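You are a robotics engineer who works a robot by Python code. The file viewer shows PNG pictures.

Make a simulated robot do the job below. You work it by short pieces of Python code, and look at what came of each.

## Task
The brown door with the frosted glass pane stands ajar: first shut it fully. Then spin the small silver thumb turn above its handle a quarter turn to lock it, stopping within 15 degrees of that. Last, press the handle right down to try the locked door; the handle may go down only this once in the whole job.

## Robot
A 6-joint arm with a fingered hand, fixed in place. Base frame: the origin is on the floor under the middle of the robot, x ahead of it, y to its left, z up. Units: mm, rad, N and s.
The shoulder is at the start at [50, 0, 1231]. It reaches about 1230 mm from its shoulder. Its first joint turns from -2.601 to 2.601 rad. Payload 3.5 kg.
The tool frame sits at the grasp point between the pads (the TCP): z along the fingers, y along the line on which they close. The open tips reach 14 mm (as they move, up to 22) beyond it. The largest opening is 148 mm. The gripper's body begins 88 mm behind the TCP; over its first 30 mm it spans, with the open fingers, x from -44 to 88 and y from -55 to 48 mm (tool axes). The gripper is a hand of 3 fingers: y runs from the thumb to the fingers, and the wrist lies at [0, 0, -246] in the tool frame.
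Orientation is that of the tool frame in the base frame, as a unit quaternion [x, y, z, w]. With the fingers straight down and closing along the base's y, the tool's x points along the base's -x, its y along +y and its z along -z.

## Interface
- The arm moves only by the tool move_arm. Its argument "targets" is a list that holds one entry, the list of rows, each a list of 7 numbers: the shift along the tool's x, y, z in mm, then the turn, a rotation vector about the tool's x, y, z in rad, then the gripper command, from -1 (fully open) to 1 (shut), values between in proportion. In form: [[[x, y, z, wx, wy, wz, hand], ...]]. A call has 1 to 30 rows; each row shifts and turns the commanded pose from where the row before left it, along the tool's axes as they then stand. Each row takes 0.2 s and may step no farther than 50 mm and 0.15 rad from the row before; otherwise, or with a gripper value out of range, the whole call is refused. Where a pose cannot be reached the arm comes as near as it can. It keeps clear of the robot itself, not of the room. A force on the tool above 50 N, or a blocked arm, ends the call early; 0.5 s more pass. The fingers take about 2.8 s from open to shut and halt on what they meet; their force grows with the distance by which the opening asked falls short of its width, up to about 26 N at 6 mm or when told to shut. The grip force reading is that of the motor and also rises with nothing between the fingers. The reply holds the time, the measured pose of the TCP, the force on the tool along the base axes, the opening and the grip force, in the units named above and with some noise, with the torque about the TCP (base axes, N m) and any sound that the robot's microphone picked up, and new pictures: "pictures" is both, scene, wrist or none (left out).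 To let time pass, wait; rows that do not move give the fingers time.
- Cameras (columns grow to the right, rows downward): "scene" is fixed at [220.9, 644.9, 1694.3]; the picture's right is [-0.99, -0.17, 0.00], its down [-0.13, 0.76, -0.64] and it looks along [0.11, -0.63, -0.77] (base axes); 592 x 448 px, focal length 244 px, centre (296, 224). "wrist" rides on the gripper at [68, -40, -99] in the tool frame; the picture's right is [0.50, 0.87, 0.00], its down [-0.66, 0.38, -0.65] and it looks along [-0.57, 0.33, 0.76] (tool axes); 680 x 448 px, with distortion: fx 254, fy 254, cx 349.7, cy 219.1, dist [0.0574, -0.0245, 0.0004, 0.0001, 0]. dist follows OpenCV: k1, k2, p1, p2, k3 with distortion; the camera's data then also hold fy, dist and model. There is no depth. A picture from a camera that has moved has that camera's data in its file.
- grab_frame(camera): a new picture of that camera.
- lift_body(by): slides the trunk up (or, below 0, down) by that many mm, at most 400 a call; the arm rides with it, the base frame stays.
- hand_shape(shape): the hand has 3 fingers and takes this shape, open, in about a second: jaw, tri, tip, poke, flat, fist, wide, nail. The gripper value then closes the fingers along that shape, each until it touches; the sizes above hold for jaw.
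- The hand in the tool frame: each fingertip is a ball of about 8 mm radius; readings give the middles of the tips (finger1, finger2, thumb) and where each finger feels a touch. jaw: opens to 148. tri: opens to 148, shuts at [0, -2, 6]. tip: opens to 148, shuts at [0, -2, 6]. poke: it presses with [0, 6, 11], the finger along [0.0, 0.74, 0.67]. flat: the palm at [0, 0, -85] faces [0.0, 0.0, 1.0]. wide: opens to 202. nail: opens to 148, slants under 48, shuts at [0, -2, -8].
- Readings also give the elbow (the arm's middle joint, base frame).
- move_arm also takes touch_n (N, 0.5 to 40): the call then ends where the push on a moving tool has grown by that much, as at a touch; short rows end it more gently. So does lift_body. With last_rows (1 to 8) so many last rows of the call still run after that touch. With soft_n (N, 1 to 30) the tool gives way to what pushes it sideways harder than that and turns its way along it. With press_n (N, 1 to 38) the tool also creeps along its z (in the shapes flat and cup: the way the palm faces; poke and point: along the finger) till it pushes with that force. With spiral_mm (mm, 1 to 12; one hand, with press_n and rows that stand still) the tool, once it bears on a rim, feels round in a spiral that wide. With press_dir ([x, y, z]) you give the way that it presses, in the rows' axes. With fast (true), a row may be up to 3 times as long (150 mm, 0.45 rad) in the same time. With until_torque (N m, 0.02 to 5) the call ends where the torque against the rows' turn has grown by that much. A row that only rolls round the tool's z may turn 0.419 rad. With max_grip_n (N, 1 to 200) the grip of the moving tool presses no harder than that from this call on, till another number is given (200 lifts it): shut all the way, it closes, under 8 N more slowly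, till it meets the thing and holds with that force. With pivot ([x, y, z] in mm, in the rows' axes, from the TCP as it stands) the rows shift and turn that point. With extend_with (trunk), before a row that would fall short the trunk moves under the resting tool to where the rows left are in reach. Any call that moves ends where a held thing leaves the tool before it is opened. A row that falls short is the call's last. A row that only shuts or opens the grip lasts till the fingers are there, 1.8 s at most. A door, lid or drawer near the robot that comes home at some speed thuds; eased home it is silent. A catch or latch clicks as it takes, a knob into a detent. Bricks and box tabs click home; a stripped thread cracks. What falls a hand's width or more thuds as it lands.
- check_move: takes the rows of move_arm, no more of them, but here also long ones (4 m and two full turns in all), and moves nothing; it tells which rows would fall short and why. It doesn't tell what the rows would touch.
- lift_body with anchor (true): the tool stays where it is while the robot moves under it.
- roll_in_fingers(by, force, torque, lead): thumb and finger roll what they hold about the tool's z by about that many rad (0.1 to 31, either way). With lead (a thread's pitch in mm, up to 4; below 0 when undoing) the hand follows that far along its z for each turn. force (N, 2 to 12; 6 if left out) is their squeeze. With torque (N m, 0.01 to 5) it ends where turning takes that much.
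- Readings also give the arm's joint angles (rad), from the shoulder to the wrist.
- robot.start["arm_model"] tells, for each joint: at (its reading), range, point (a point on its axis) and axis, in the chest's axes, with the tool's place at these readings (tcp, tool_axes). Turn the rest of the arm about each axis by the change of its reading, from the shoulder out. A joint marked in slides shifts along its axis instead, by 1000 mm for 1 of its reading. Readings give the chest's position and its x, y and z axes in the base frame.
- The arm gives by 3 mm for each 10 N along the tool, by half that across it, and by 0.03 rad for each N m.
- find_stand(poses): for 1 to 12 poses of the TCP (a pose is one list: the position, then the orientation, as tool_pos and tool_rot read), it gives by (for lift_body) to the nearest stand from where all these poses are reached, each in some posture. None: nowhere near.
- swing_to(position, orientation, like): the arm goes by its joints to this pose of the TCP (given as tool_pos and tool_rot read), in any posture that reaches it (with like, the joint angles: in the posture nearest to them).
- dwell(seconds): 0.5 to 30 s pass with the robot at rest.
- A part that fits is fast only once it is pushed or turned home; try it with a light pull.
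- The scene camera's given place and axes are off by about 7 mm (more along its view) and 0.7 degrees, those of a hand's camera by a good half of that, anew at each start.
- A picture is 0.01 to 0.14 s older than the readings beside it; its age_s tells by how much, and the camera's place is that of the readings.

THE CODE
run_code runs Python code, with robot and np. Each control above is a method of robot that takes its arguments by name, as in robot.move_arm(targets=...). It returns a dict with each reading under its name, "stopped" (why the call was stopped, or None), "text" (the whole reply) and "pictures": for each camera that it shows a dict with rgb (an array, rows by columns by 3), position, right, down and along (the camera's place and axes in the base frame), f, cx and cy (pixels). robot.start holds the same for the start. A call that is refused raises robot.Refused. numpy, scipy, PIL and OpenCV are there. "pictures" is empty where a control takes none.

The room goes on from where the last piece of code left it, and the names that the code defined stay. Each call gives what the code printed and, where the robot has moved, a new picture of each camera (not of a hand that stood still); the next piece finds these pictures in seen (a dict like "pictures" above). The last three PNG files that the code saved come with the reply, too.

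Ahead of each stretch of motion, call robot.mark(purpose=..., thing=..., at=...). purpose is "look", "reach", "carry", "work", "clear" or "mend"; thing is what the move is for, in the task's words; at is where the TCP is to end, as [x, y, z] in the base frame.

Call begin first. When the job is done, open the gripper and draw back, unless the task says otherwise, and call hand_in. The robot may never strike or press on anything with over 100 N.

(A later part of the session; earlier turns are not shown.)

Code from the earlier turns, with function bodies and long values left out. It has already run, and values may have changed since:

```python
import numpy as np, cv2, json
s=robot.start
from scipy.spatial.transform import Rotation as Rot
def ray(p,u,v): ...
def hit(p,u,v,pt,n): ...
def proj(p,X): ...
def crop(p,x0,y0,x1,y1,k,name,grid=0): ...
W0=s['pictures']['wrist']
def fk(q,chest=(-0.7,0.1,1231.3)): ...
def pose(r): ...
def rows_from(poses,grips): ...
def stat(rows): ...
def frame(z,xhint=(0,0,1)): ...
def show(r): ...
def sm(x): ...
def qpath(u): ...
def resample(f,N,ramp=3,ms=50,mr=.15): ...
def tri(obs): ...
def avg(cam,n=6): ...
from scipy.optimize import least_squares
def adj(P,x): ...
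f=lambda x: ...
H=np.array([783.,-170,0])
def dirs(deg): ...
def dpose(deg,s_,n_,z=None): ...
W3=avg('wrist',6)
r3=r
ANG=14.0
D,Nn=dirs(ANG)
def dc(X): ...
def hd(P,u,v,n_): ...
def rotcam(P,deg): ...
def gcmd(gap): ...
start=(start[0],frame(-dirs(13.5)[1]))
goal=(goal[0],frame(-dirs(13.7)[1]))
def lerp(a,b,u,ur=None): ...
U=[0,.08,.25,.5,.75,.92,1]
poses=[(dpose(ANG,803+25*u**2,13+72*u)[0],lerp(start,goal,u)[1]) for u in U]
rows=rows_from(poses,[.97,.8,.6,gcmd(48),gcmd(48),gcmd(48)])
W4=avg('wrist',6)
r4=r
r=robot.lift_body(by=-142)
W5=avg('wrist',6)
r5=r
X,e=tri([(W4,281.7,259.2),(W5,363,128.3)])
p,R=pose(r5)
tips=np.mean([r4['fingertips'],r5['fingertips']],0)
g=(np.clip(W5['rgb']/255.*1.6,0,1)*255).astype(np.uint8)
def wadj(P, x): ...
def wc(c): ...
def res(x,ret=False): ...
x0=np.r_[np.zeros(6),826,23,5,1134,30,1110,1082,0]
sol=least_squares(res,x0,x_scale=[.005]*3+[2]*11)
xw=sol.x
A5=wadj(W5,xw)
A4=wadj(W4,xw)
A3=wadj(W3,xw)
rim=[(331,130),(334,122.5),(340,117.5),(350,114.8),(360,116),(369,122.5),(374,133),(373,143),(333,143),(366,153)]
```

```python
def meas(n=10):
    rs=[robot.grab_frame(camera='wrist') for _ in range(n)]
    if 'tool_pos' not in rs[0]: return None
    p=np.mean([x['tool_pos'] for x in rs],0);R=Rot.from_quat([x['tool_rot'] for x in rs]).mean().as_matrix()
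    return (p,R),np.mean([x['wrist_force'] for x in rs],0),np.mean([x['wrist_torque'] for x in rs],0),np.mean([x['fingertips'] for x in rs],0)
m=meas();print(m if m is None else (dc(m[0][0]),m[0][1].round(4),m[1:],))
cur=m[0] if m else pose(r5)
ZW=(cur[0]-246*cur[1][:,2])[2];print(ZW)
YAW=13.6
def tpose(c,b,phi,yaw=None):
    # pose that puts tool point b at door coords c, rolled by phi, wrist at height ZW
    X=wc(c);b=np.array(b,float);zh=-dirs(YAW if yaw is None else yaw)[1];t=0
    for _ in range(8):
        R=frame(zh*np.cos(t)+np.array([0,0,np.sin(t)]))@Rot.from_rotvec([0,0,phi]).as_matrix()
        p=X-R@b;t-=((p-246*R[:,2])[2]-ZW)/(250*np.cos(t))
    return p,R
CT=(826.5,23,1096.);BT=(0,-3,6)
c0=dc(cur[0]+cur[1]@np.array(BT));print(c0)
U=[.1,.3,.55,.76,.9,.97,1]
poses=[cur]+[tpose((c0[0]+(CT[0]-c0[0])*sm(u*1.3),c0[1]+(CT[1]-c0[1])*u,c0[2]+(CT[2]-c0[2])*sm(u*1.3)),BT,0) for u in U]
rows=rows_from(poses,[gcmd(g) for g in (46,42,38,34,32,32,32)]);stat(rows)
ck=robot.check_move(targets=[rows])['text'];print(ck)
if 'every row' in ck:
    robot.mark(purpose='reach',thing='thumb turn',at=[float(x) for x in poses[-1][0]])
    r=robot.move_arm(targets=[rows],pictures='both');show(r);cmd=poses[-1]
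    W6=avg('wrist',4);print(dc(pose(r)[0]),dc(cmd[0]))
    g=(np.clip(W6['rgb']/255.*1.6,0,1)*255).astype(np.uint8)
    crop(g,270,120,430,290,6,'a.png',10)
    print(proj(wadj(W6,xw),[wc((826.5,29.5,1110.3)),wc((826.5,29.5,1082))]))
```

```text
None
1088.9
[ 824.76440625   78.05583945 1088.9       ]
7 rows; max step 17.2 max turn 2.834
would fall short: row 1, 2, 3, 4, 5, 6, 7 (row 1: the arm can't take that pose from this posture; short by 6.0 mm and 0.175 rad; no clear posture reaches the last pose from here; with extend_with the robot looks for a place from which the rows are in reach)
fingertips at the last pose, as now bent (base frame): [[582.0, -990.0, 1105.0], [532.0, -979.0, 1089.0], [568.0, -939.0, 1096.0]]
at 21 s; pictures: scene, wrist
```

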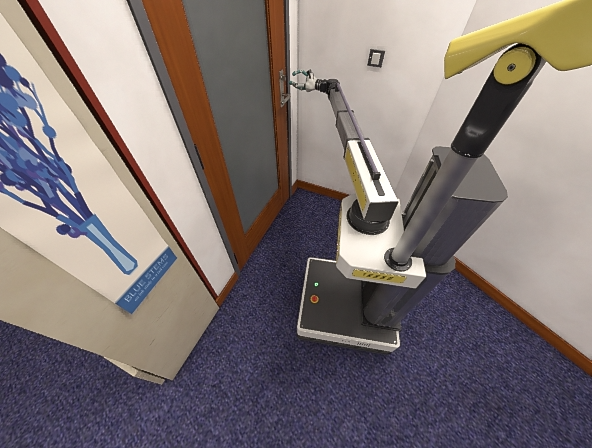

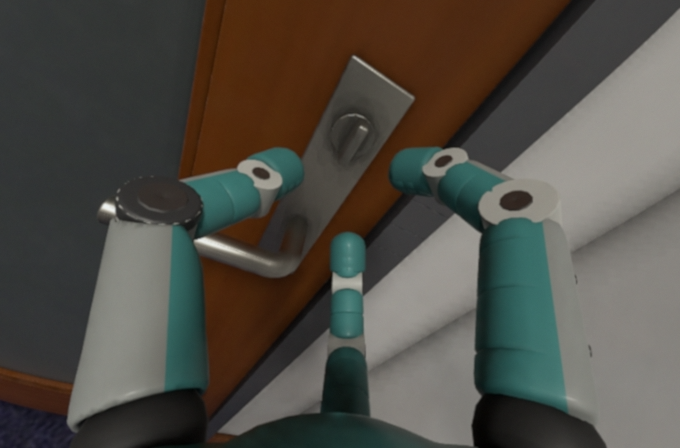

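```python
ZW=1089.2
def tpose(c,b,phi,yaw=None):
    X=wc(c);b=np.array(b,float);zh=-dirs(YAW if yaw is None else yaw)[1];t=0
    for _ in range(12):
        R=frame(zh*np.cos(t)+np.array([0,0,np.sin(t)]))@Rot.from_rotvec([0,0,phi]).as_matrix()
        p=X-R@b;t+=((p-246*R[:,2])[2]-ZW)/(250*np.cos(t))
    return p,R
cur=(np.array([501.4,-952.6,ZW]),frame(-dirs(13.4)[1]))
c0=dc(cur[0]+cur[1]@np.array(BT));print(c0)
poses=[cur]+[tpose((c0[0]+(CT[0]-c0[0])*sm(u*1.3),c0[1]+(CT[1]-c0[1])*u,c0[2]+(CT[2]-c0[2])*sm(u*1.3)),BT,0) for u in U]
rows=rows_from(poses,[gcmd(g) for g in (46,42,38,34,32,32,32)]);stat(rows);print(np.round(rows,3))
ck=robot.check_move(targets=[rows])['text'];print(ck)
if 'every row' in ck and np.abs(np.array(rows)[:,3:6]).max()<.03:
    robot.mark(purpose='reach',thing='thumb turn',at=[float(x) for x in poses[-1][0]])
    r=robot.move_arm(targets=[rows],pictures='both');show(r);cmd=poses[-1]
    W6=avg('wrist',4);print(dc(pose(r)[0]),dc(cmd[0]))
    g=(np.clip(W6['rgb']/255.*1.6,0,1)*255).astype(np.uint8)
    crop(g,270,120,430,290,6,'a.png',10)
    print(proj(wadj(W6,xw),[wc((826.5,29.5,1110.3)),wc((826.5,29.5,1082))]))
```

```text
[ 824.41597497   77.93894536 1089.2       ]
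7 rows; max step 14.1 max turn 0.013
[[ 3.0700e-01  1.3300e-01  5.4820e+00 -3.0000e-03  1.0000e-03 -0.0000e+00
   3.7800e-01]
 [ 1.9200e+00  6.8400e-01  1.0986e+01  0.0000e+00  8.0000e-03 -0.0000e+00
   4.3200e-01]
 [ 2.9610e+00  1.0650e+00  1.3756e+01  0.0000e+00  1.3000e-02  0.0000e+00
   4.8600e-01]
 [ 1.0570e+00  4.9100e-01  1.1560e+01 -0.0000e+00  5.0000e-03 -0.0000e+00
   5.4100e-01]
 [-2.0500e-01  5.5000e-02  7.6890e+00 -0.0000e+00  0.0000e+00  0.0000e+00
   5.6800e-01]
 [-1.0400e-01  2.7000e-02  3.8440e+00  0.0000e+00  0.0000e+00  0.0000e+00
   5.6800e-01]
 [-4.4000e-02  1.2000e-02  1.6480e+00  0.0000e+00  0.0000e+00  0.0000e+00
   5.6800e-01]]
every row is in reach
fingertips at the last pose, as now bent (base frame): [[556.0, -985.0, 1123.0], [556.0, -986.0, 1069.0], [568.0, -939.0, 1096.0]]
t: 23.0
tool_pos: [554.4, -968.3, 1096.5]
tool_rot: [0.693, -0.082, 0.711, 0.083]
wrist_force: [-0.1, -0.1, -0.7]
wrist_torque: [0.03, 0.04, 0.06]
finger_gap: 31.9
grasp_force: 0.0
shape: jaw
fingertips: [[21.3, 12.9, 6.1], [-22.0, 12.4, 6.3], [-0.5, -23.5, 6.1]]
joint angles: [1.286, 0.0, 0.248, 0.26, 1.6, -1.052, -0.014]
elbow: [288.0, -814.0, 1091.2]
joints allow a turn about the tool's z of: [2.967, -2.967]
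trunk travel left (down, up): [-604.0, 366.0]
chest position: [0.7, 0.1, 1089.5]
chest axes: [[1.0, 0.0, 0.0], [0.0, 1.0, 0.0001], [0.0, -0.0001, 1.0]]
[ 829.89042362   28.68335377 1096.5       ] [ 829.5417992    28.97672523 1095.83809524]
[[358.02789617 183.91091881]
 [329.72631116 225.64834097]]
at 23 s; pictures: scene, wrist, a.png
```

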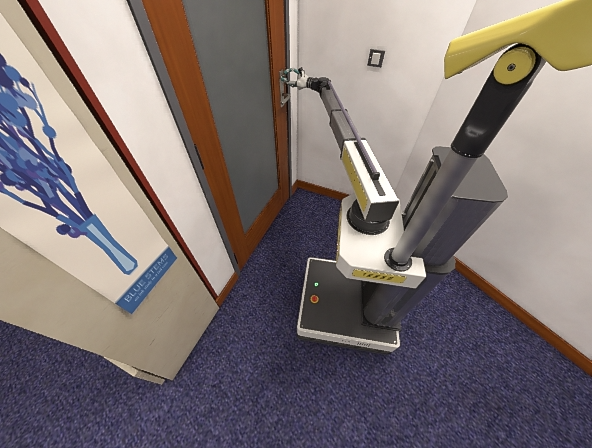

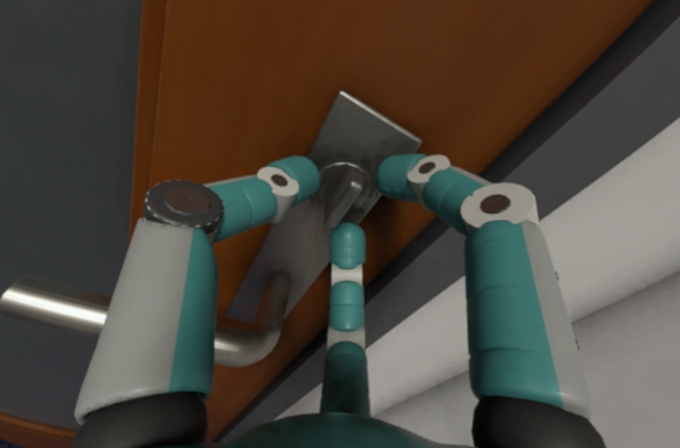

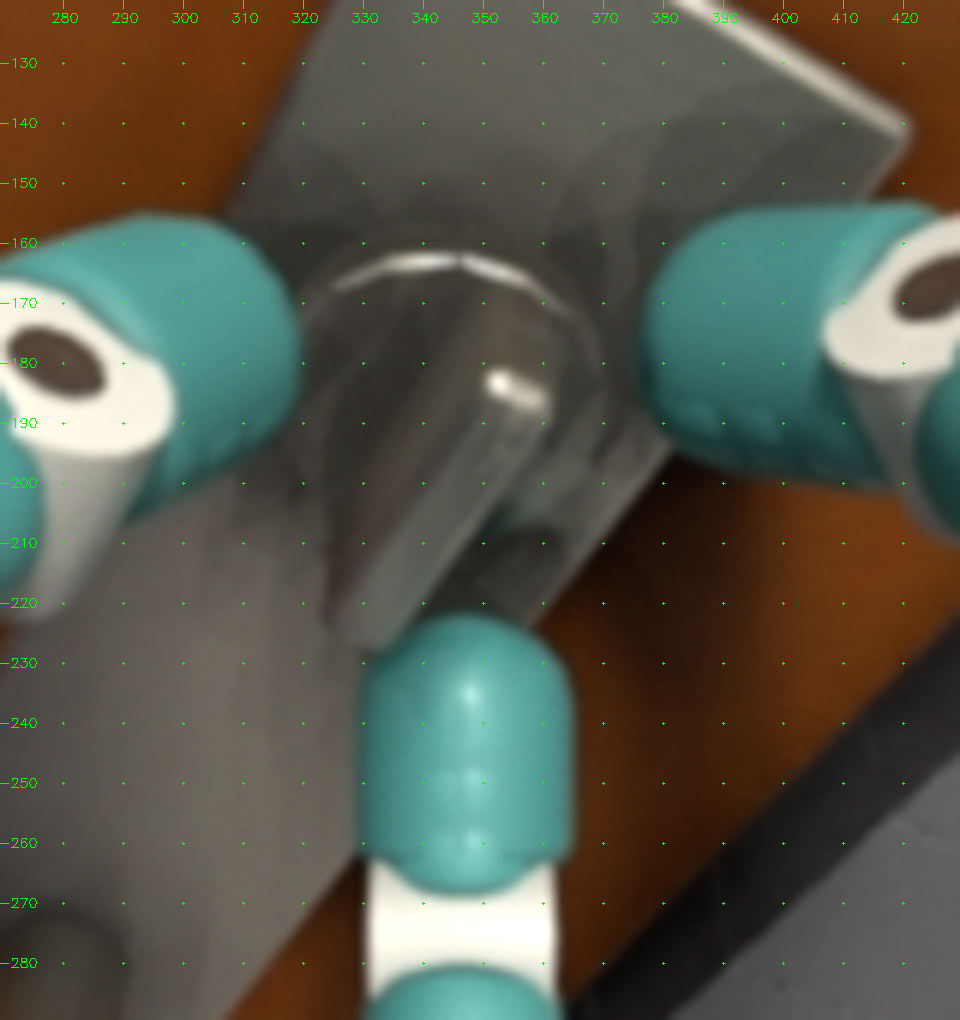

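```python
robot.mark(purpose='reach',thing='thumb turn',at=[float(x) for x in cmd[0]])
r=robot.move_arm(targets=[[[0,0,0,0,0,0,1]]],max_grip_n=20,pictures='both');show(r)
W7=avg('wrist',4);r7=r
g=(np.clip(W7['rgb']/255.*1.6,0,1)*255).astype(np.uint8)
crop(g,270,120,430,290,6,'a.png',10)
```

```text
t: 24.1
tool_pos: [553.0, -969.8, 1095.4]
tool_rot: [0.693, -0.082, 0.711, 0.084]
wrist_force: [-2.5, 1.8, 0.2]
mean force: [-0.75, 0.42, 0.31]
wrist_torque: [0.01, 0.01, 0.0]
finger_gap: 20.1
grasp_force: 4.8
shape: jaw
fingertips: [[11.5, 6.7, 6.7], [-12.9, 8.2, 5.2], [-0.5, -19.1, 6.0]]
touch: [[9.0, 3.8, 9.5], [-9.7, 4.7, 10.1], [-0.2, -15.2, 9.1]]
joint angles: [1.288, 0.0, 0.25, 0.26, 1.599, -1.052, -0.014]
elbow: [286.6, -815.9, 1088.3]
joints allow a turn about the tool's z of: [2.967, -2.967]
trunk travel left (down, up): [-604.0, 366.0]
chest position: [0.5, 0.1, 1089.5]
chest axes: [[1.0, -0.0003, 0.0002], [0.0003, 1.0, 0.0001], [-0.0002, -0.0001, 1.0]]
at 24 s; pictures: scene, wrist, a.png
```

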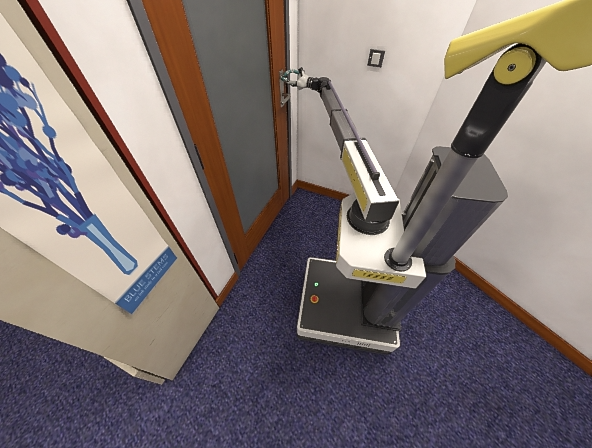

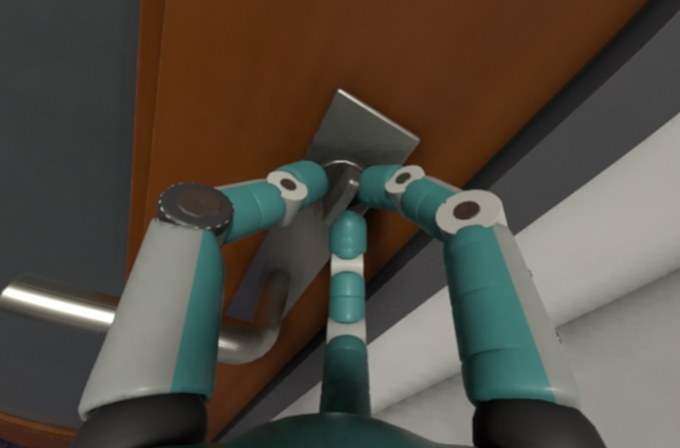

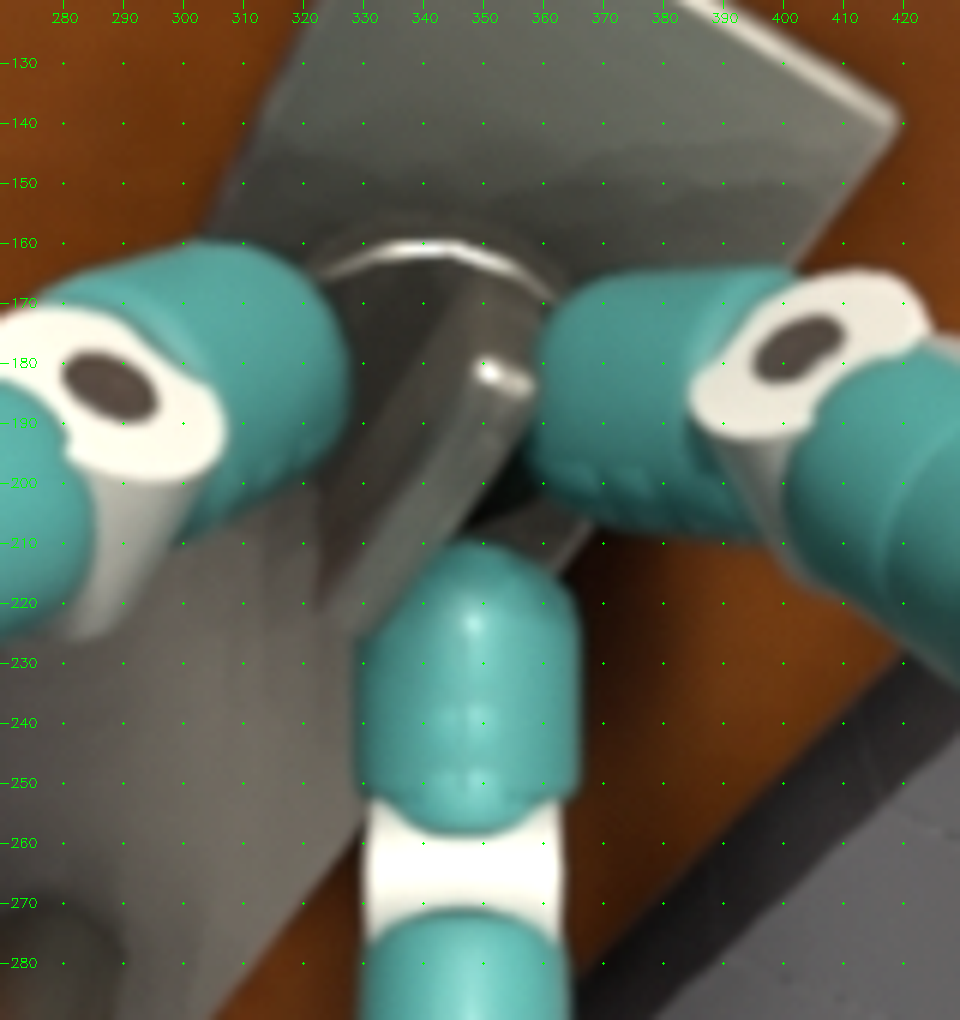

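```python
BT=(0,-3.7,6);CT=tuple(dc(cmd[0]+cmd[1]@np.array(BT)));print(CT)
phis=[0,0,.03,.08,.15,.23,.31,.39,.45]
poses=[cmd]+[tpose(CT,BT,f) for f in phis]
rows=rows_from(poses,1);stat(rows)
print(robot.check_move(targets=[rows])['text'])
robot.mark(purpose='work',thing='thumb turn',at=[float(x) for x in poses[-1][0]])
r=robot.move_arm(targets=[rows],until_torque=0.25,pictures='both');show(r)
def roll(r):
    R=pose(r)[1];return np.degrees(np.arctan2(-R[2,1],R[2,0]))
print('roll',roll(r),'torque about z',np.array(r['wrist_torque'])@pose(r)[1][:,2])
W8=avg('wrist',4);r8=r
g=(np.clip(W8['rgb']/255.*1.6,0,1)*255).astype(np.uint8)
crop(g,270,120,430,290,6,'a.png',10)
```

```text
(np.float64(825.8000170585062), np.float64(23.00488688220853), np.float64(1096.0))
9 rows; max step 0.3 max turn 0.08
every row is in reach
fingertips at the last pose, as now bent (base frame): [[558.0, -981.0, 1102.0], [559.0, -971.0, 1079.0], [564.0, -953.0, 1103.0]]
t: 26.4
tool_pos: [552.4, -969.8, 1094.5]
tool_rot: [0.659, -0.236, 0.71, -0.073]
wrist_force: [-4.9, 0.0, 1.2]
wrist_torque: [-0.09, 0.0, 0.0]
finger_gap: 19.1
grasp_force: 5.1
shape: jaw
fingertips: [[10.9, 5.6, 4.0], [-11.8, 8.4, 5.3], [-0.4, -17.3, 5.6]]
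touch: [[8.6, 3.4, 13.3], [-13.7, 3.0, 9.5], [0.5, -12.9, 9.5]]
joint angles: [1.288, 0.0, 0.248, 0.26, 1.593, -1.049, 0.435]
elbow: [286.4, -813.2, 1093.1]
joints allow a turn about the tool's z of: [2.443, -3.316]
trunk travel left (down, up): [-604.0, 366.0]
chest position: [0.3, -0.0, 1089.5]
chest axes: [[1.0, -0.0002, 0.0004], [0.0002, 1.0, 0.0002], [-0.0004, -0.0002, 1.0]]
roll 25.573725086978772 torque about z -0.0873731396449491
at 26 s; pictures: scene, wrist, a.png
```

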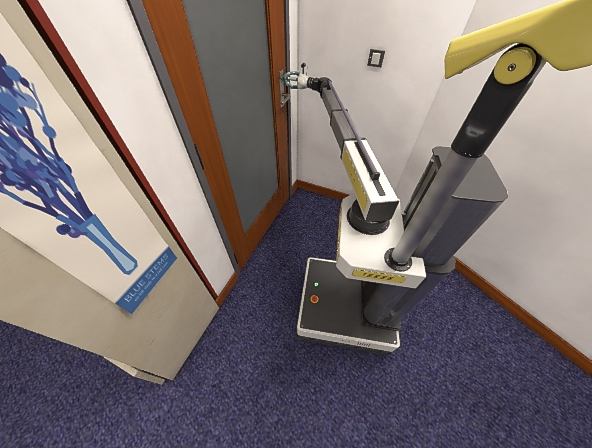

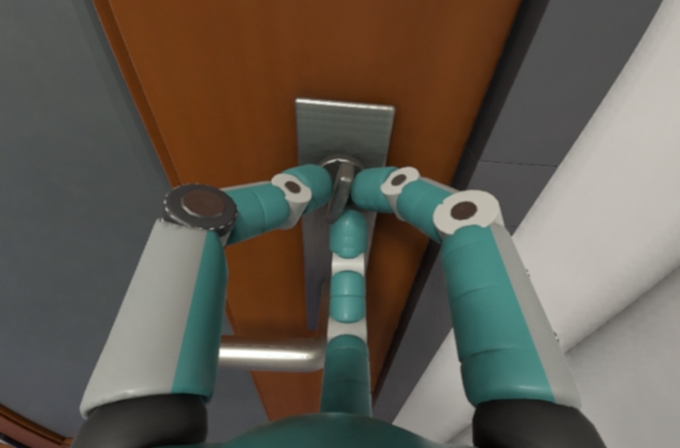

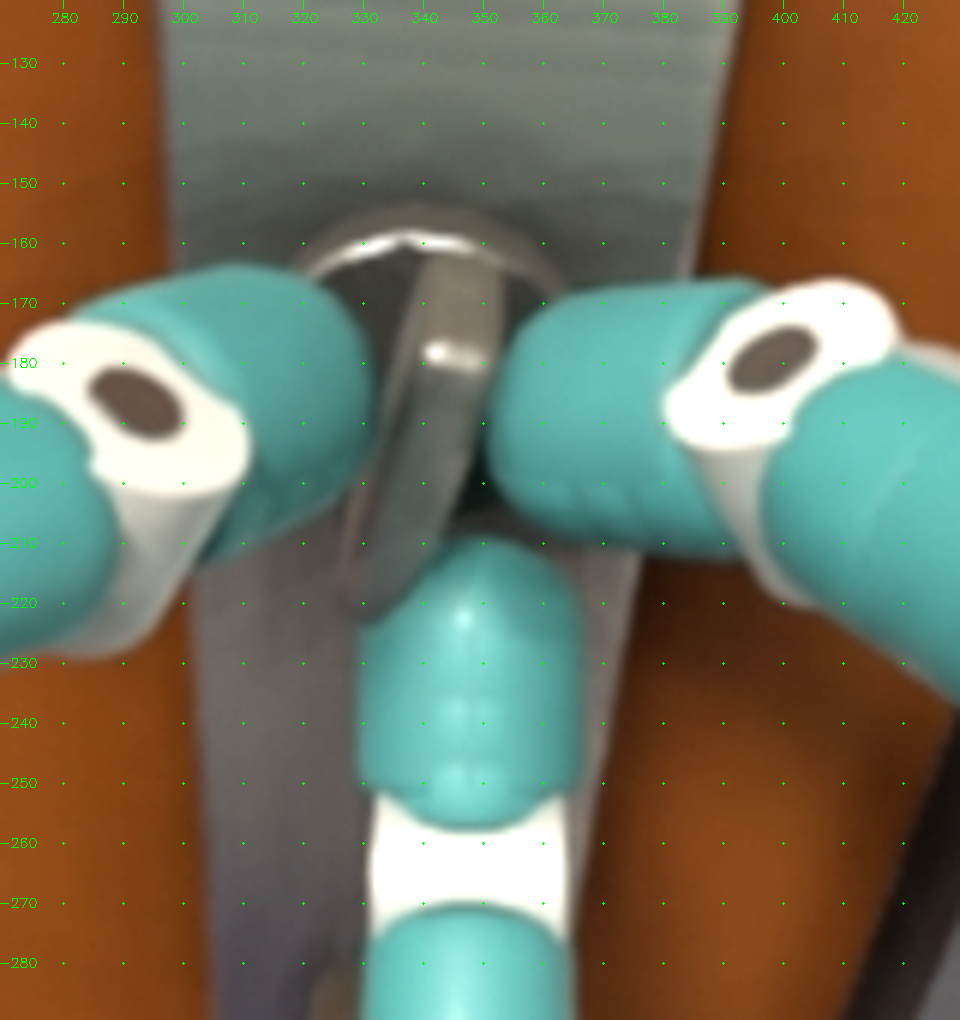

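```python
def blade(P,top,bot,n_=29.5):
    A=wadj(P,xw);a=hd(A,*top,n_);b=hd(A,*bot,n_);v=a-b
    return round(np.degrees(np.arctan2(v[0],v[2])),1),a.round(1),b.round(1),((a+b)/2).round(1)
print(blade(W6,(355.5,184.5),(329,226)))
print(blade(W7,(353.5,182.5),(327,224)))
print(blade(W8,(345,178.7),(332,221.5)))
print(hd(wadj(W8,xw),296,100,5.2),hd(wadj(W8,xw),394,107.5,5.2))
print(hd(wadj(W7,xw),339,91,5.2),hd(wadj(W7,xw),419,139.5,5.2))
print(hd(wadj(W6,xw),341.5,92.5,5.2),hd(wadj(W6,xw),421,141.5,5.2))
print(dc(pose(r8)[0]),dc(poses[-1][0]))
```

```text
(np.float64(-1.3), array([ 825.7,   29.5, 1109.5]), array([ 826.3,   29.5, 1081.6]), array([ 826. ,   29.5, 1095.6]))
(np.float64(-1.0), array([ 825.2,   29.5, 1109.1]), array([ 825.7,   29.5, 1081.1]), array([ 825.5,   29.5, 1095.1]))
(np.float64(11.5), array([ 830.2,   29.5, 1110.5]), array([ 825. ,   29.5, 1084.7]), array([ 827.6,   29.5, 1097.6]))
[ 805.90381741    5.2        1135.72485786] [ 851.30998253    5.2        1135.70046603]
[ 803.94214172    5.2        1133.71210035] [ 848.95638639    5.2        1133.95791145]
[ 804.53644275    5.2        1134.3615628 ] [ 849.49704921    5.2        1134.25421713]
[ 831.829711     30.26106238 1094.5       ] [ 829.17323738   28.94705766 1094.26737451]
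at 26 s; pictures: none, as the robot has not moved
```

```python
cmd=poses[-1];ph=.45
phis=ph+np.cumsum([.05,.09,.12,.12,.12,.12,.12,.12,.09,.05])
CT2=(826.3,22.5,1096.)
poses=[cmd]+[tpose(np.array(CT)+(np.array(CT2)-CT)*min(1,(i+1)/4),BT,f) for i,f in enumerate(phis)]
rows=rows_from(poses,1);stat(rows)
print(robot.check_move(targets=[rows])['text'])
robot.mark(purpose='work',thing='thumb turn',at=[float(x) for x in poses[-1][0]])
r=robot.move_arm(targets=[rows],until_torque=0.25,pictures='both');show(r)
print('roll',roll(r),'torque about z',np.array(r['wrist_torque'])@pose(r)[1][:,2])
W9=avg('wrist',4);r9=r
g=(np.clip(W9['rgb']/255.*1.6,0,1)*255).astype(np.uint8)
crop(g,270,120,430,290,6,'a.png',10)
```

```text
10 rows; max step 0.4 max turn 0.12
every row is in reach
fingertips at the last pose, as now bent (base frame): [[557.0, -978.0, 1088.0], [563.0, -957.0, 1083.0], [561.0, -966.0, 1109.0]]
t: 28.8
tool_pos: [553.0, -968.6, 1091.8]
tool_rot: [0.469, -0.525, 0.584, -0.404]
wrist_force: [-4.9, 1.4, 0.2]
wrist_torque: [-0.06, 0.03, 0.04]
finger_gap: 19.7
grasp_force: 5.2
shape: jaw
fingertips: [[11.0, 5.1, 4.4], [-11.3, 11.0, 5.4], [0.3, -16.4, 3.8]]
touch: [[9.2, 3.2, 12.4], [-12.9, 5.8, 8.3], [0.0, -11.6, 9.5]]
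joint angles: [1.288, 0.0, 0.248, 0.26, 1.583, -1.052, 1.442]
elbow: [283.1, -815.7, 1089.5]
joints allow a turn about the tool's z of: [1.571, -4.363]
trunk travel left (down, up): [-604.0, 366.0]
chest position: [0.3, -0.1, 1089.5]
chest axes: [[1.0, -0.0001, 0.0004], [0.0001, 1.0, 0.0003], [-0.0004, -0.0003, 1.0]]
roll 82.89926438959245 torque about z -0.06500875124267648
at 29 s; pictures: scene, wrist, a.png
```

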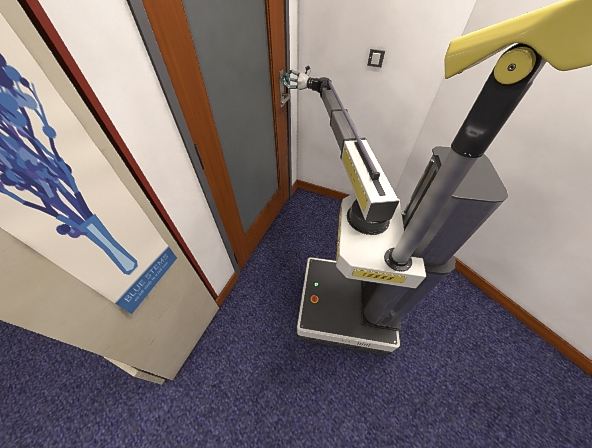

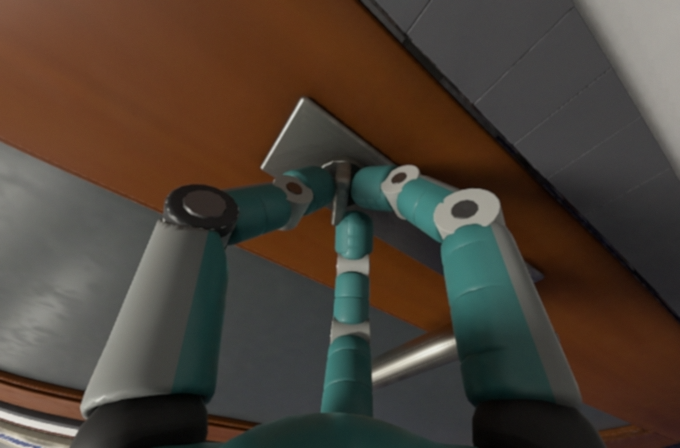

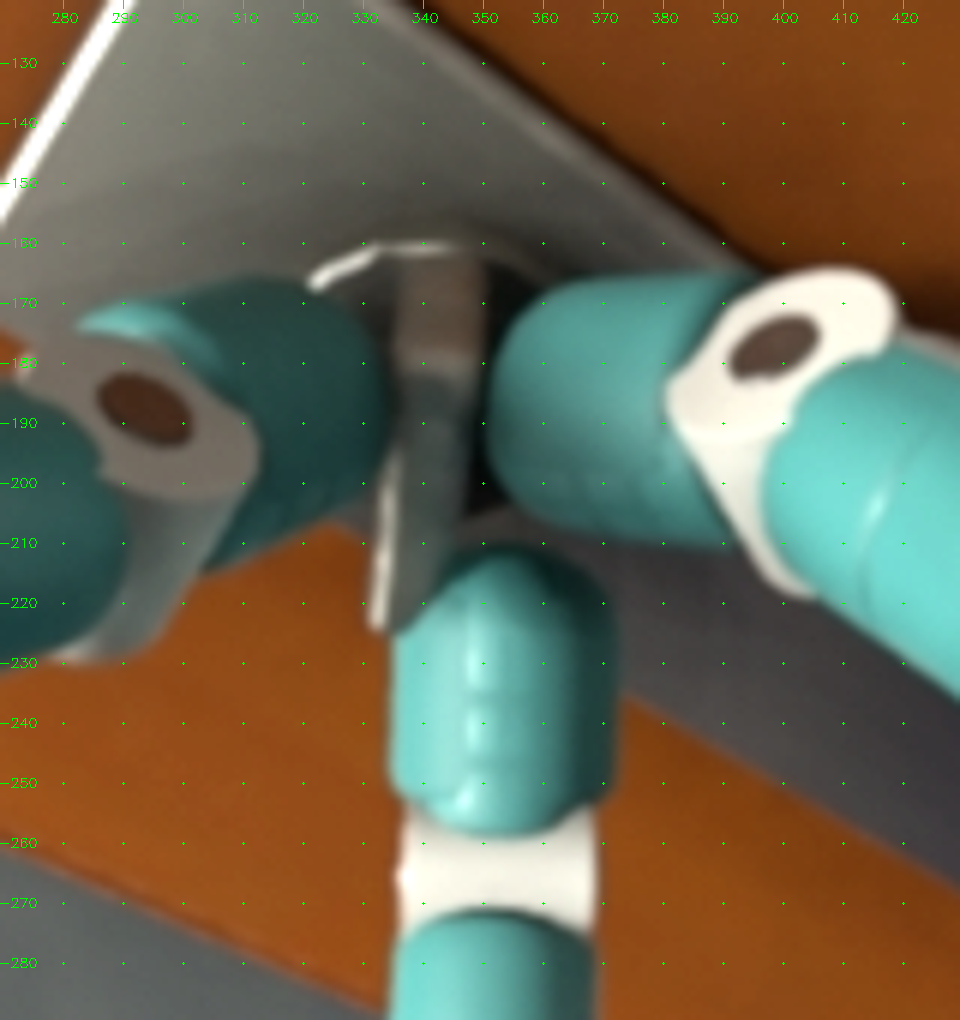

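```python
print(blade(W9,(342,181),(336.5,224)))
print('left edge',blade(W9,(335.3,192),(332.3,223)))
print('right edge',blade(W9,(348.5,182),(345.5,208)))
print(hd(wadj(W9,xw),262,167,5.2),hd(wadj(W9,xw),303,98,5.2))
```

```text
(np.float64(60.8), array([ 840.7,   29.5, 1102.9]), array([ 817.3,   29.5, 1089.7]), array([ 829. ,   29.5, 1096.3]))
left edge (np.float64(60.1), array([ 833.8,   29.5, 1101.9]), array([ 816.5,   29.5, 1091.9]), array([ 825.2,   29.5, 1096.9]))
right edge (np.float64(59.2), array([ 842.1,   29.5, 1100.1]), array([ 828.9,   29.5, 1092.3]), array([ 835.5,   29.5, 1096.2]))
[ 808.42340914    5.2        1134.99243659] [ 852.91883078    5.2        1134.53455062]
at 29 s; pictures: none, as the robot has not moved
```

```python
cmd=poses[-1];ph=phis[-1]
phis=ph+np.cumsum([.05,.09,.11,.11,.09,.07,.04])
poses=[cmd]+[tpose(CT2,BT,f) for f in phis]
rows=rows_from(poses,1);stat(rows)
print(robot.check_move(targets=[rows])['text'])
robot.mark(purpose='work',thing='thumb turn',at=[float(x) for x in poses[-1][0]])
r=robot.move_arm(targets=[rows],until_torque=0.2,pictures='both');show(r)
print('roll',roll(r),'torque about z',np.array(r['wrist_torque'])@pose(r)[1][:,2])
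W10=avg('wrist',4);r10=r
g=(np.clip(W10['rgb']/255.*1.6,0,1)*255).astype(np.uint8)
crop(g,270,120,430,290,6,'a.png',10)
```

```text
7 rows; max step 0.4 max turn 0.11
every row is in reach
fingertips at the last pose, as now bent (base frame): [[558.0, -973.0, 1083.0], [564.0, -952.0, 1087.0], [558.0, -972.0, 1107.0]]
t: 30.4
tool_pos: [553.0, -965.8, 1091.5]
tool_rot: [-0.305, 0.634, -0.454, 0.547]
wrist_force: [-4.3, 0.4, 0.0]
wrist_torque: [-0.07, 0.03, -0.01]
finger_gap: 19.7
grasp_force: 4.9
shape: jaw
fingertips: [[11.8, 4.7, 3.8], [-10.3, 10.7, 5.8], [-0.1, -14.7, 3.6]]
touch: [[10.1, 3.9, 12.6], [-12.4, 6.6, 7.2], [0.1, -12.3, 9.0]]
joint angles: [1.286, 0.0, 0.246, 0.258, 1.585, -1.044, 1.995]
elbow: [284.1, -810.1, 1091.2]
joints allow a turn about the tool's z of: [0.873, -4.887]
trunk travel left (down, up): [-604.0, 366.0]
chest position: [0.5, -0.3, 1089.5]
chest axes: [[1.0, -0.0001, 0.0002], [0.0001, 1.0, 0.0005], [-0.0002, -0.0005, 1.0]]
roll 114.61701667825965 torque about z -0.07527798493660938
at 30 s; pictures: scene, wrist, a.png
```

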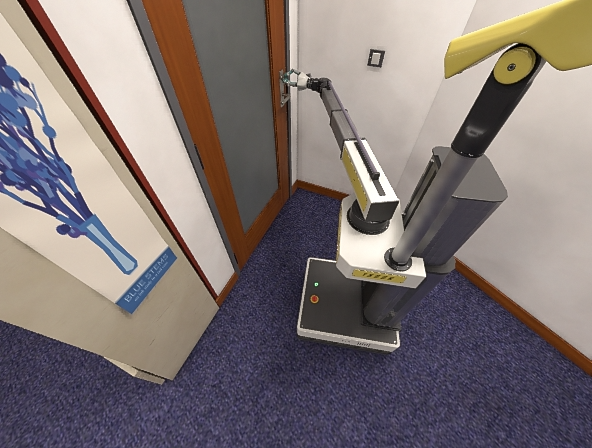

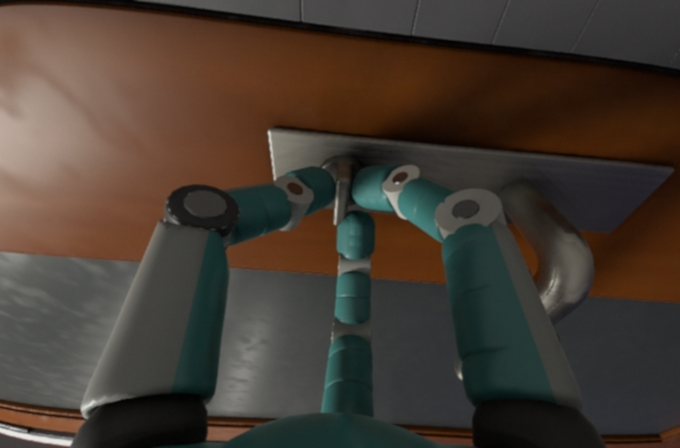

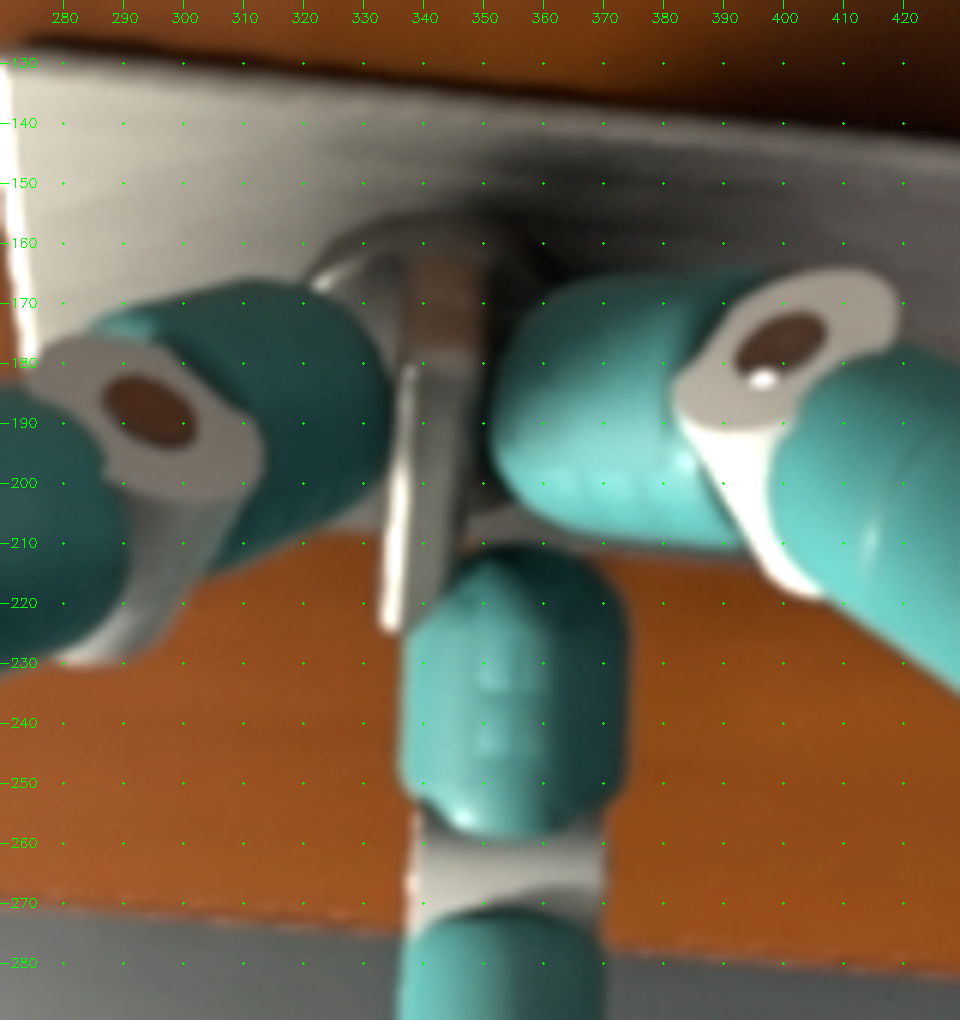

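```python
print('left edge',blade(W10,(337.7,182),(334.2,223)))
print('right edge',blade(W10,(349,182),(346,208)))
A10=wadj(W10,xw)
print(hd(A10,269,129,5.2),hd(A10,673,168,5.2),hd(A10,612,232,5.2))
A6=wadj(W6,xw);A8=wadj(W8,xw);A9=wadj(W9,xw)
def br(P,k=1.5): return (np.clip(P['rgb']/255.*k,0,1)*255).astype(np.uint8)
crop(br(W6),0,240,320,390,4,'a.png',10)
crop(br(W10),430,150,680,400,4,'b.png',10)
crop(br(W8),200,270,360,390,6,'c.png',10)
```

```text
left edge (np.float64(91.0), array([ 842.2,   29.5, 1098.4]), array([ 816.5,   29.5, 1098.9]), array([ 829.4,   29.5, 1098.6]))
right edge (np.float64(90.8), array([ 842.7,   29.5, 1093.2]), array([ 827.2,   29.5, 1093.4]), array([ 835. ,   29.5, 1093.3]))
[ 854.21956973    5.2        1134.46257774] [851.72237507   5.2        921.26129228] [804.90020815   5.2        919.74438792]
at 30 s; pictures: a.png, b.png, c.png
```

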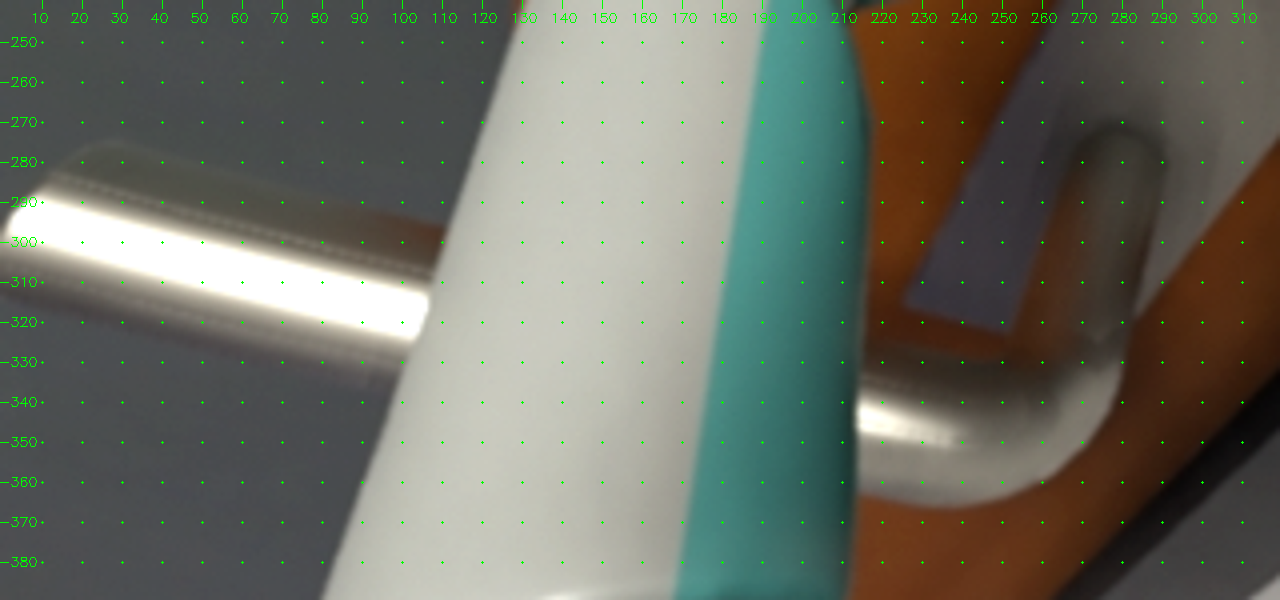

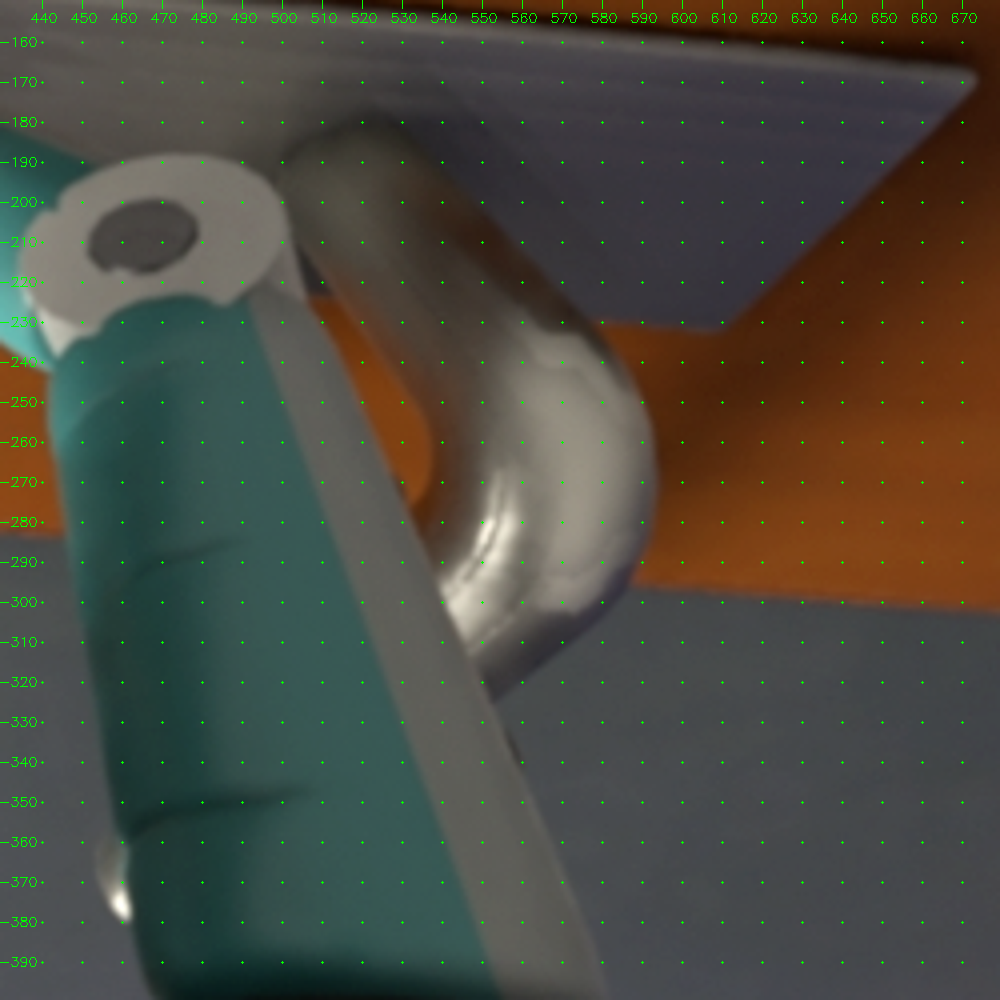

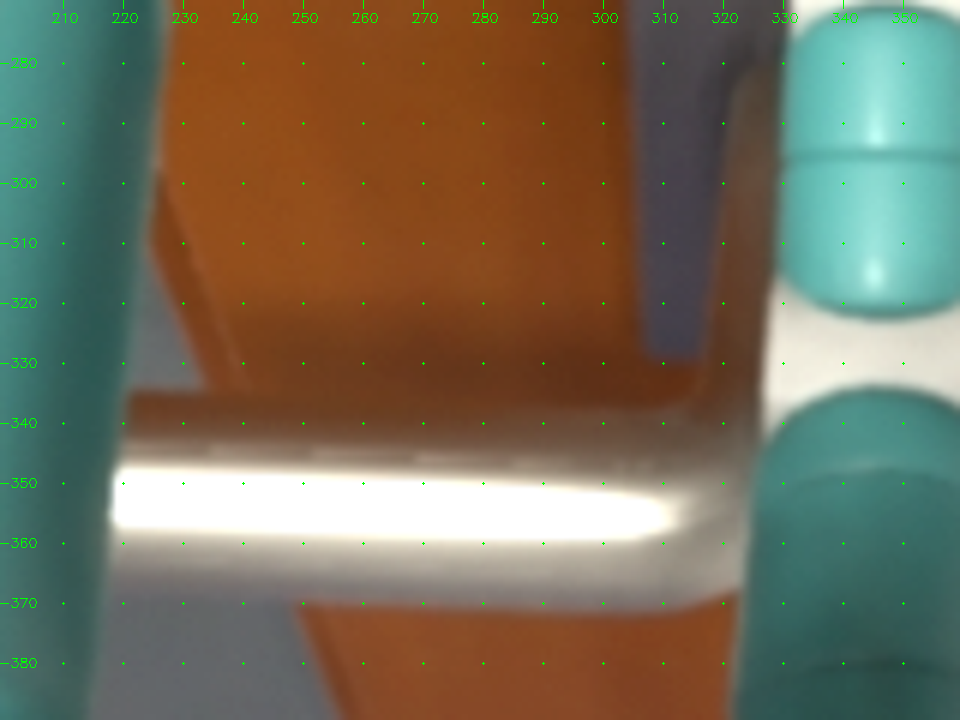

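```python
def ldist(P,uv,pt,ax):
    o,d=ray(P,*uv);c=np.cross(d,ax);return abs((pt-o)@c)/np.linalg.norm(c)
bar=[(A6,(40,278)),(A6,(80,289)),(A6,(105,296)),(A6,(20,320)),(A6,(90,337)),(A6,(220,364.5)),(A8,(225,335)),(A8,(300,337.5)),(A8,(250,370)),(A8,(300,372)),(A5,(215,233.5)),(A5,(250,244)),(A5,(205,257)),(A5,(260,275.5)),(A4,(210,346.5)),(A10,(560,318.5)),(A3,(212,442.5))]
f=lambda x:[ldist(P,uv,wc((780,x[0],x[1])),D)-x[2] for P,uv in bar]
so=least_squares(f,[58,995,9]);print('bar n,z,r',so.x.round(1),so.fun.round(1))
stem=[(A10,(550,202)),(A10,(575,229)),(A10,(520,226)),(A10,(533,247)),(A6,(264,290)),(A6,(255,315)),(A6,(288,295)),(A6,(284,315)),(A8,(319,310)),(A3,(243,380)),(A3,(261,380))]
f=lambda x:[ldist(P,uv,wc((x[0],30,x[1])),Nn)-x[2] for P,uv in stem]
so2=least_squares(f,[826,995,9]);print('stem s,z,r',so2.x.round(1),so2.fun.round(1))
nb,zb,rb=so.x
for sv in (690,700,710,720):
    X=wc((sv,nb,zb));print(sv,proj(A6,X).round(),proj(A5,X).round(),proj(A3,X).round(),proj(A10,X).round())
print('glass edge',hd(A10,640,299,0),hd(A10,100,259,0),hd(A6,165,2,0))
```

```text
bar n,z,r [ 57.5 995.5   9.6] [ 0.8  0.5  0.1 -1.4 -0.9  0.3  0.3 -0.1 -0.5  0.  -1.3 -0.2 -0.9 -0.
  0.7  1.2  1.6]
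stem s,z,r [826.4 992.1   9. ] [ 0.2 -0.2 -0.5  0.4 -0.1  0.7 -0.1  0.1  0.2 -0.7  0. ]
690 [[-37. 281.]] [[ 67. 198.]] [[ 54. 402.]] [[458. 379.]]
700 [[-13. 289.]] [[ 87. 204.]] [[ 69. 405.]] [[463. 375.]]
710 [[ 12. 296.]] [[106. 211.]] [[ 84. 408.]] [[468. 369.]]
720 [[ 37. 303.]] [[125. 217.]] [[100. 410.]] [[473. 364.]]
glass edge [7.28856290e+02 2.94778663e-14 8.31643319e+02] [7.36172003e+02 2.81310956e-14 1.27695109e+03] [ 7.32807419e+02 -8.24661317e-14  1.12742163e+03]
at 30 s; pictures: none, as the robot has not moved
```

```python
def toolhit(P,rr,u,v,x):
    p,R=pose(rr);X=hit(wadj(P,xw),u,v,p+R[:,0]*x,R[:,0]);return (R.T@(X-p)).round(1)
print('closed knuckle',toolhit(W3,r3,240,216,11),'j2',toolhit(W3,r3,319,197,9))
for uv in [(203,226),(97,390),(255,247),(208,405),(222,199),(262,199),(300,190),(330,175),(265,250),(325,219)]: print(uv,toolhit(W3,r3,*uv,0))
print('gap48 knuckle',toolhit(W5,r5,161,197,11),'j2',toolhit(W5,r5,261,173,9))
for uv in [(108,220),(67,415),(190,235),(207,390),(180,180),(240,168)]: print(uv,toolhit(W5,r5,*uv,0))
print('open knuckle',toolhit(W0,s,114,193,11),'j2',toolhit(W0,s,141,121,9))
crop(br(W3,1.2),60,150,400,448,3,'a.png',20)
```

```text
closed knuckle [ 11.  -40.9 -41.4] j2 [  9.  -17.4 -13.1]
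(203, 226) [ -0.  -49.8 -40. ]
(97, 390) [ -0.  -49.5 -83.5]
(255, 247) [ -0.  -33.3 -41.4]
(208, 405) [ -0.  -30.5 -83.5]
(222, 199) [  0.  -49.5 -25.6]
(262, 199) [ -0.  -37.4 -17.4]
(300, 190) [ -0.  -24.   -1.2]
(330, 175) [ -0.  -10.2  23.7]
(265, 250) [ -0.  -30.1 -41.2]
(325, 219) [ -0.  -10.2 -13.8]
gap48 knuckle [ 11.  -59.9 -44.2] j2 [  9.  -42.  -13.8]
(108, 220) [  0.  -69.3 -47.5]
(67, 415) [  0.  -51.8 -86.3]
(190, 235) [  0.  -51.8 -44. ]
(207, 390) [  0.  -32.3 -79.9]
(180, 180) [  0.  -63.7 -23.8]
(240, 168) [ -0.  -50.6  -3.9]
open knuckle [ 11.  -68.1 -50.8] j2 [  9.  -80.3 -18.3]
at 30 s; pictures: a.png
```

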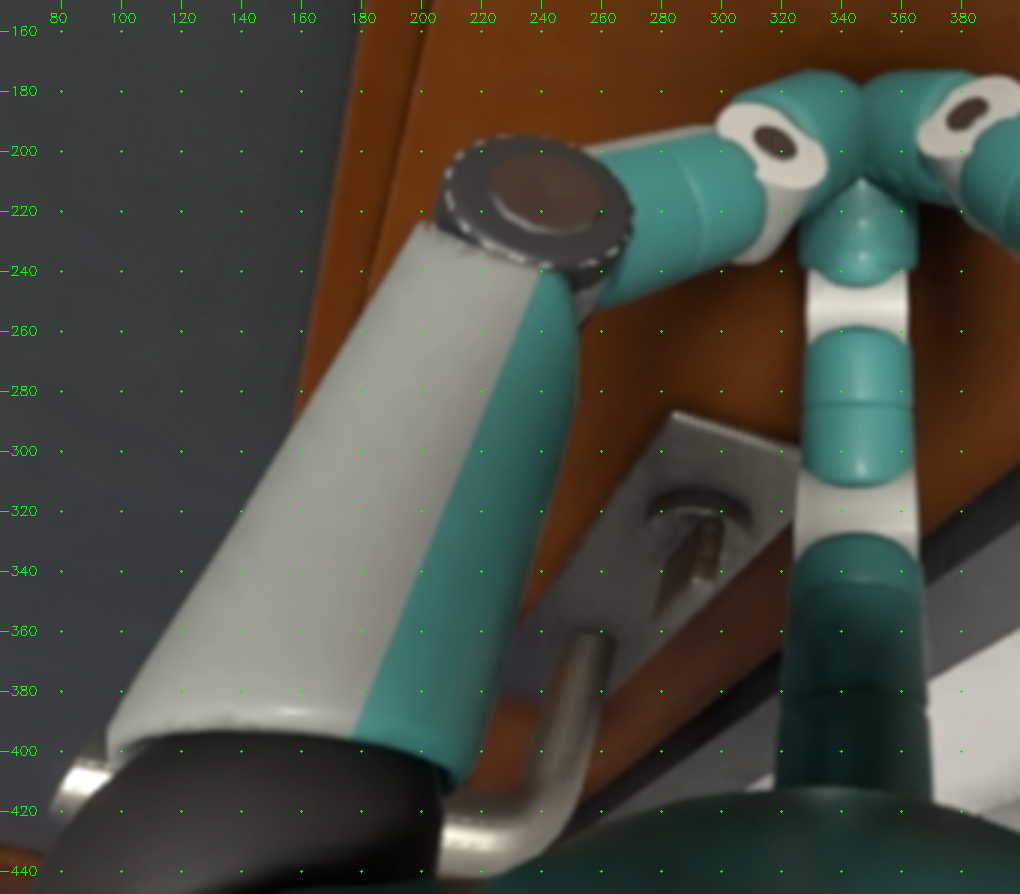

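```python
cmd=poses[-1];ph=phis[-1]
poses=[cmd,cmd]+[tpose((CT2[0],CT2[1]+x,CT2[2]),BT,ph) for x in (4,13,24,31)]
rows=rows_from(poses,gcmd(42));rows[0][:6]=[0]*6;stat(rows)
print(robot.check_move(targets=[rows])['text'])
robot.mark(purpose='clear',thing='thumb turn',at=[float(x) for x in poses[-1][0]])
r=robot.move_arm(targets=[rows],pictures='both');show(r);cmd=poses[-1]
W11=avg('wrist',6);r11=r
print(dc(pose(r)[0]),dc(cmd[0]),roll(r),np.degrees(ph))
crop(br(W11,1.4),270,90,430,250,6,'a.png',10)
```

```text
5 rows; max step 11.0 max turn 0.0
every row is in reach
fingertips at the last pose, as now bent (base frame): [[528.0, -967.0, 1083.0], [534.0, -945.0, 1087.0], [528.0, -964.0, 1106.0]]
t: 33.2
tool_pos: [527.1, -957.8, 1091.8]
tool_rot: [-0.303, 0.634, -0.448, 0.553]
wrist_force: [0.0, 0.0, -0.3]
wrist_torque: [0.0, 0.0, 0.01]
finger_gap: 41.1
grasp_force: 0.0
shape: jaw
fingertips: [[25.6, 15.3, 6.4], [-24.5, 15.4, 6.0], [-0.3, -28.8, 6.0]]
joint angles: [1.314, 0.0, 0.239, 0.251, 1.585, -1.079, 2.007]
elbow: [260.6, -802.9, 1087.7]
joints allow a turn about the tool's z of: [0.873, -4.887]
trunk travel left (down, up): [-605.0, 365.0]
chest position: [0.7, 0.1, 1089.5]
chest axes: [[1.0, 0.0, 0.0], [0.0, 1.0, 0.0001], [0.0, -0.0001, 1.0]]
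[ 826.30678624   57.712607   1091.8       ] [ 824.76829201   59.464409   1092.56930096] 115.44417421093618 115.16451682129545
at 33 s; pictures: scene, wrist, a.png
```

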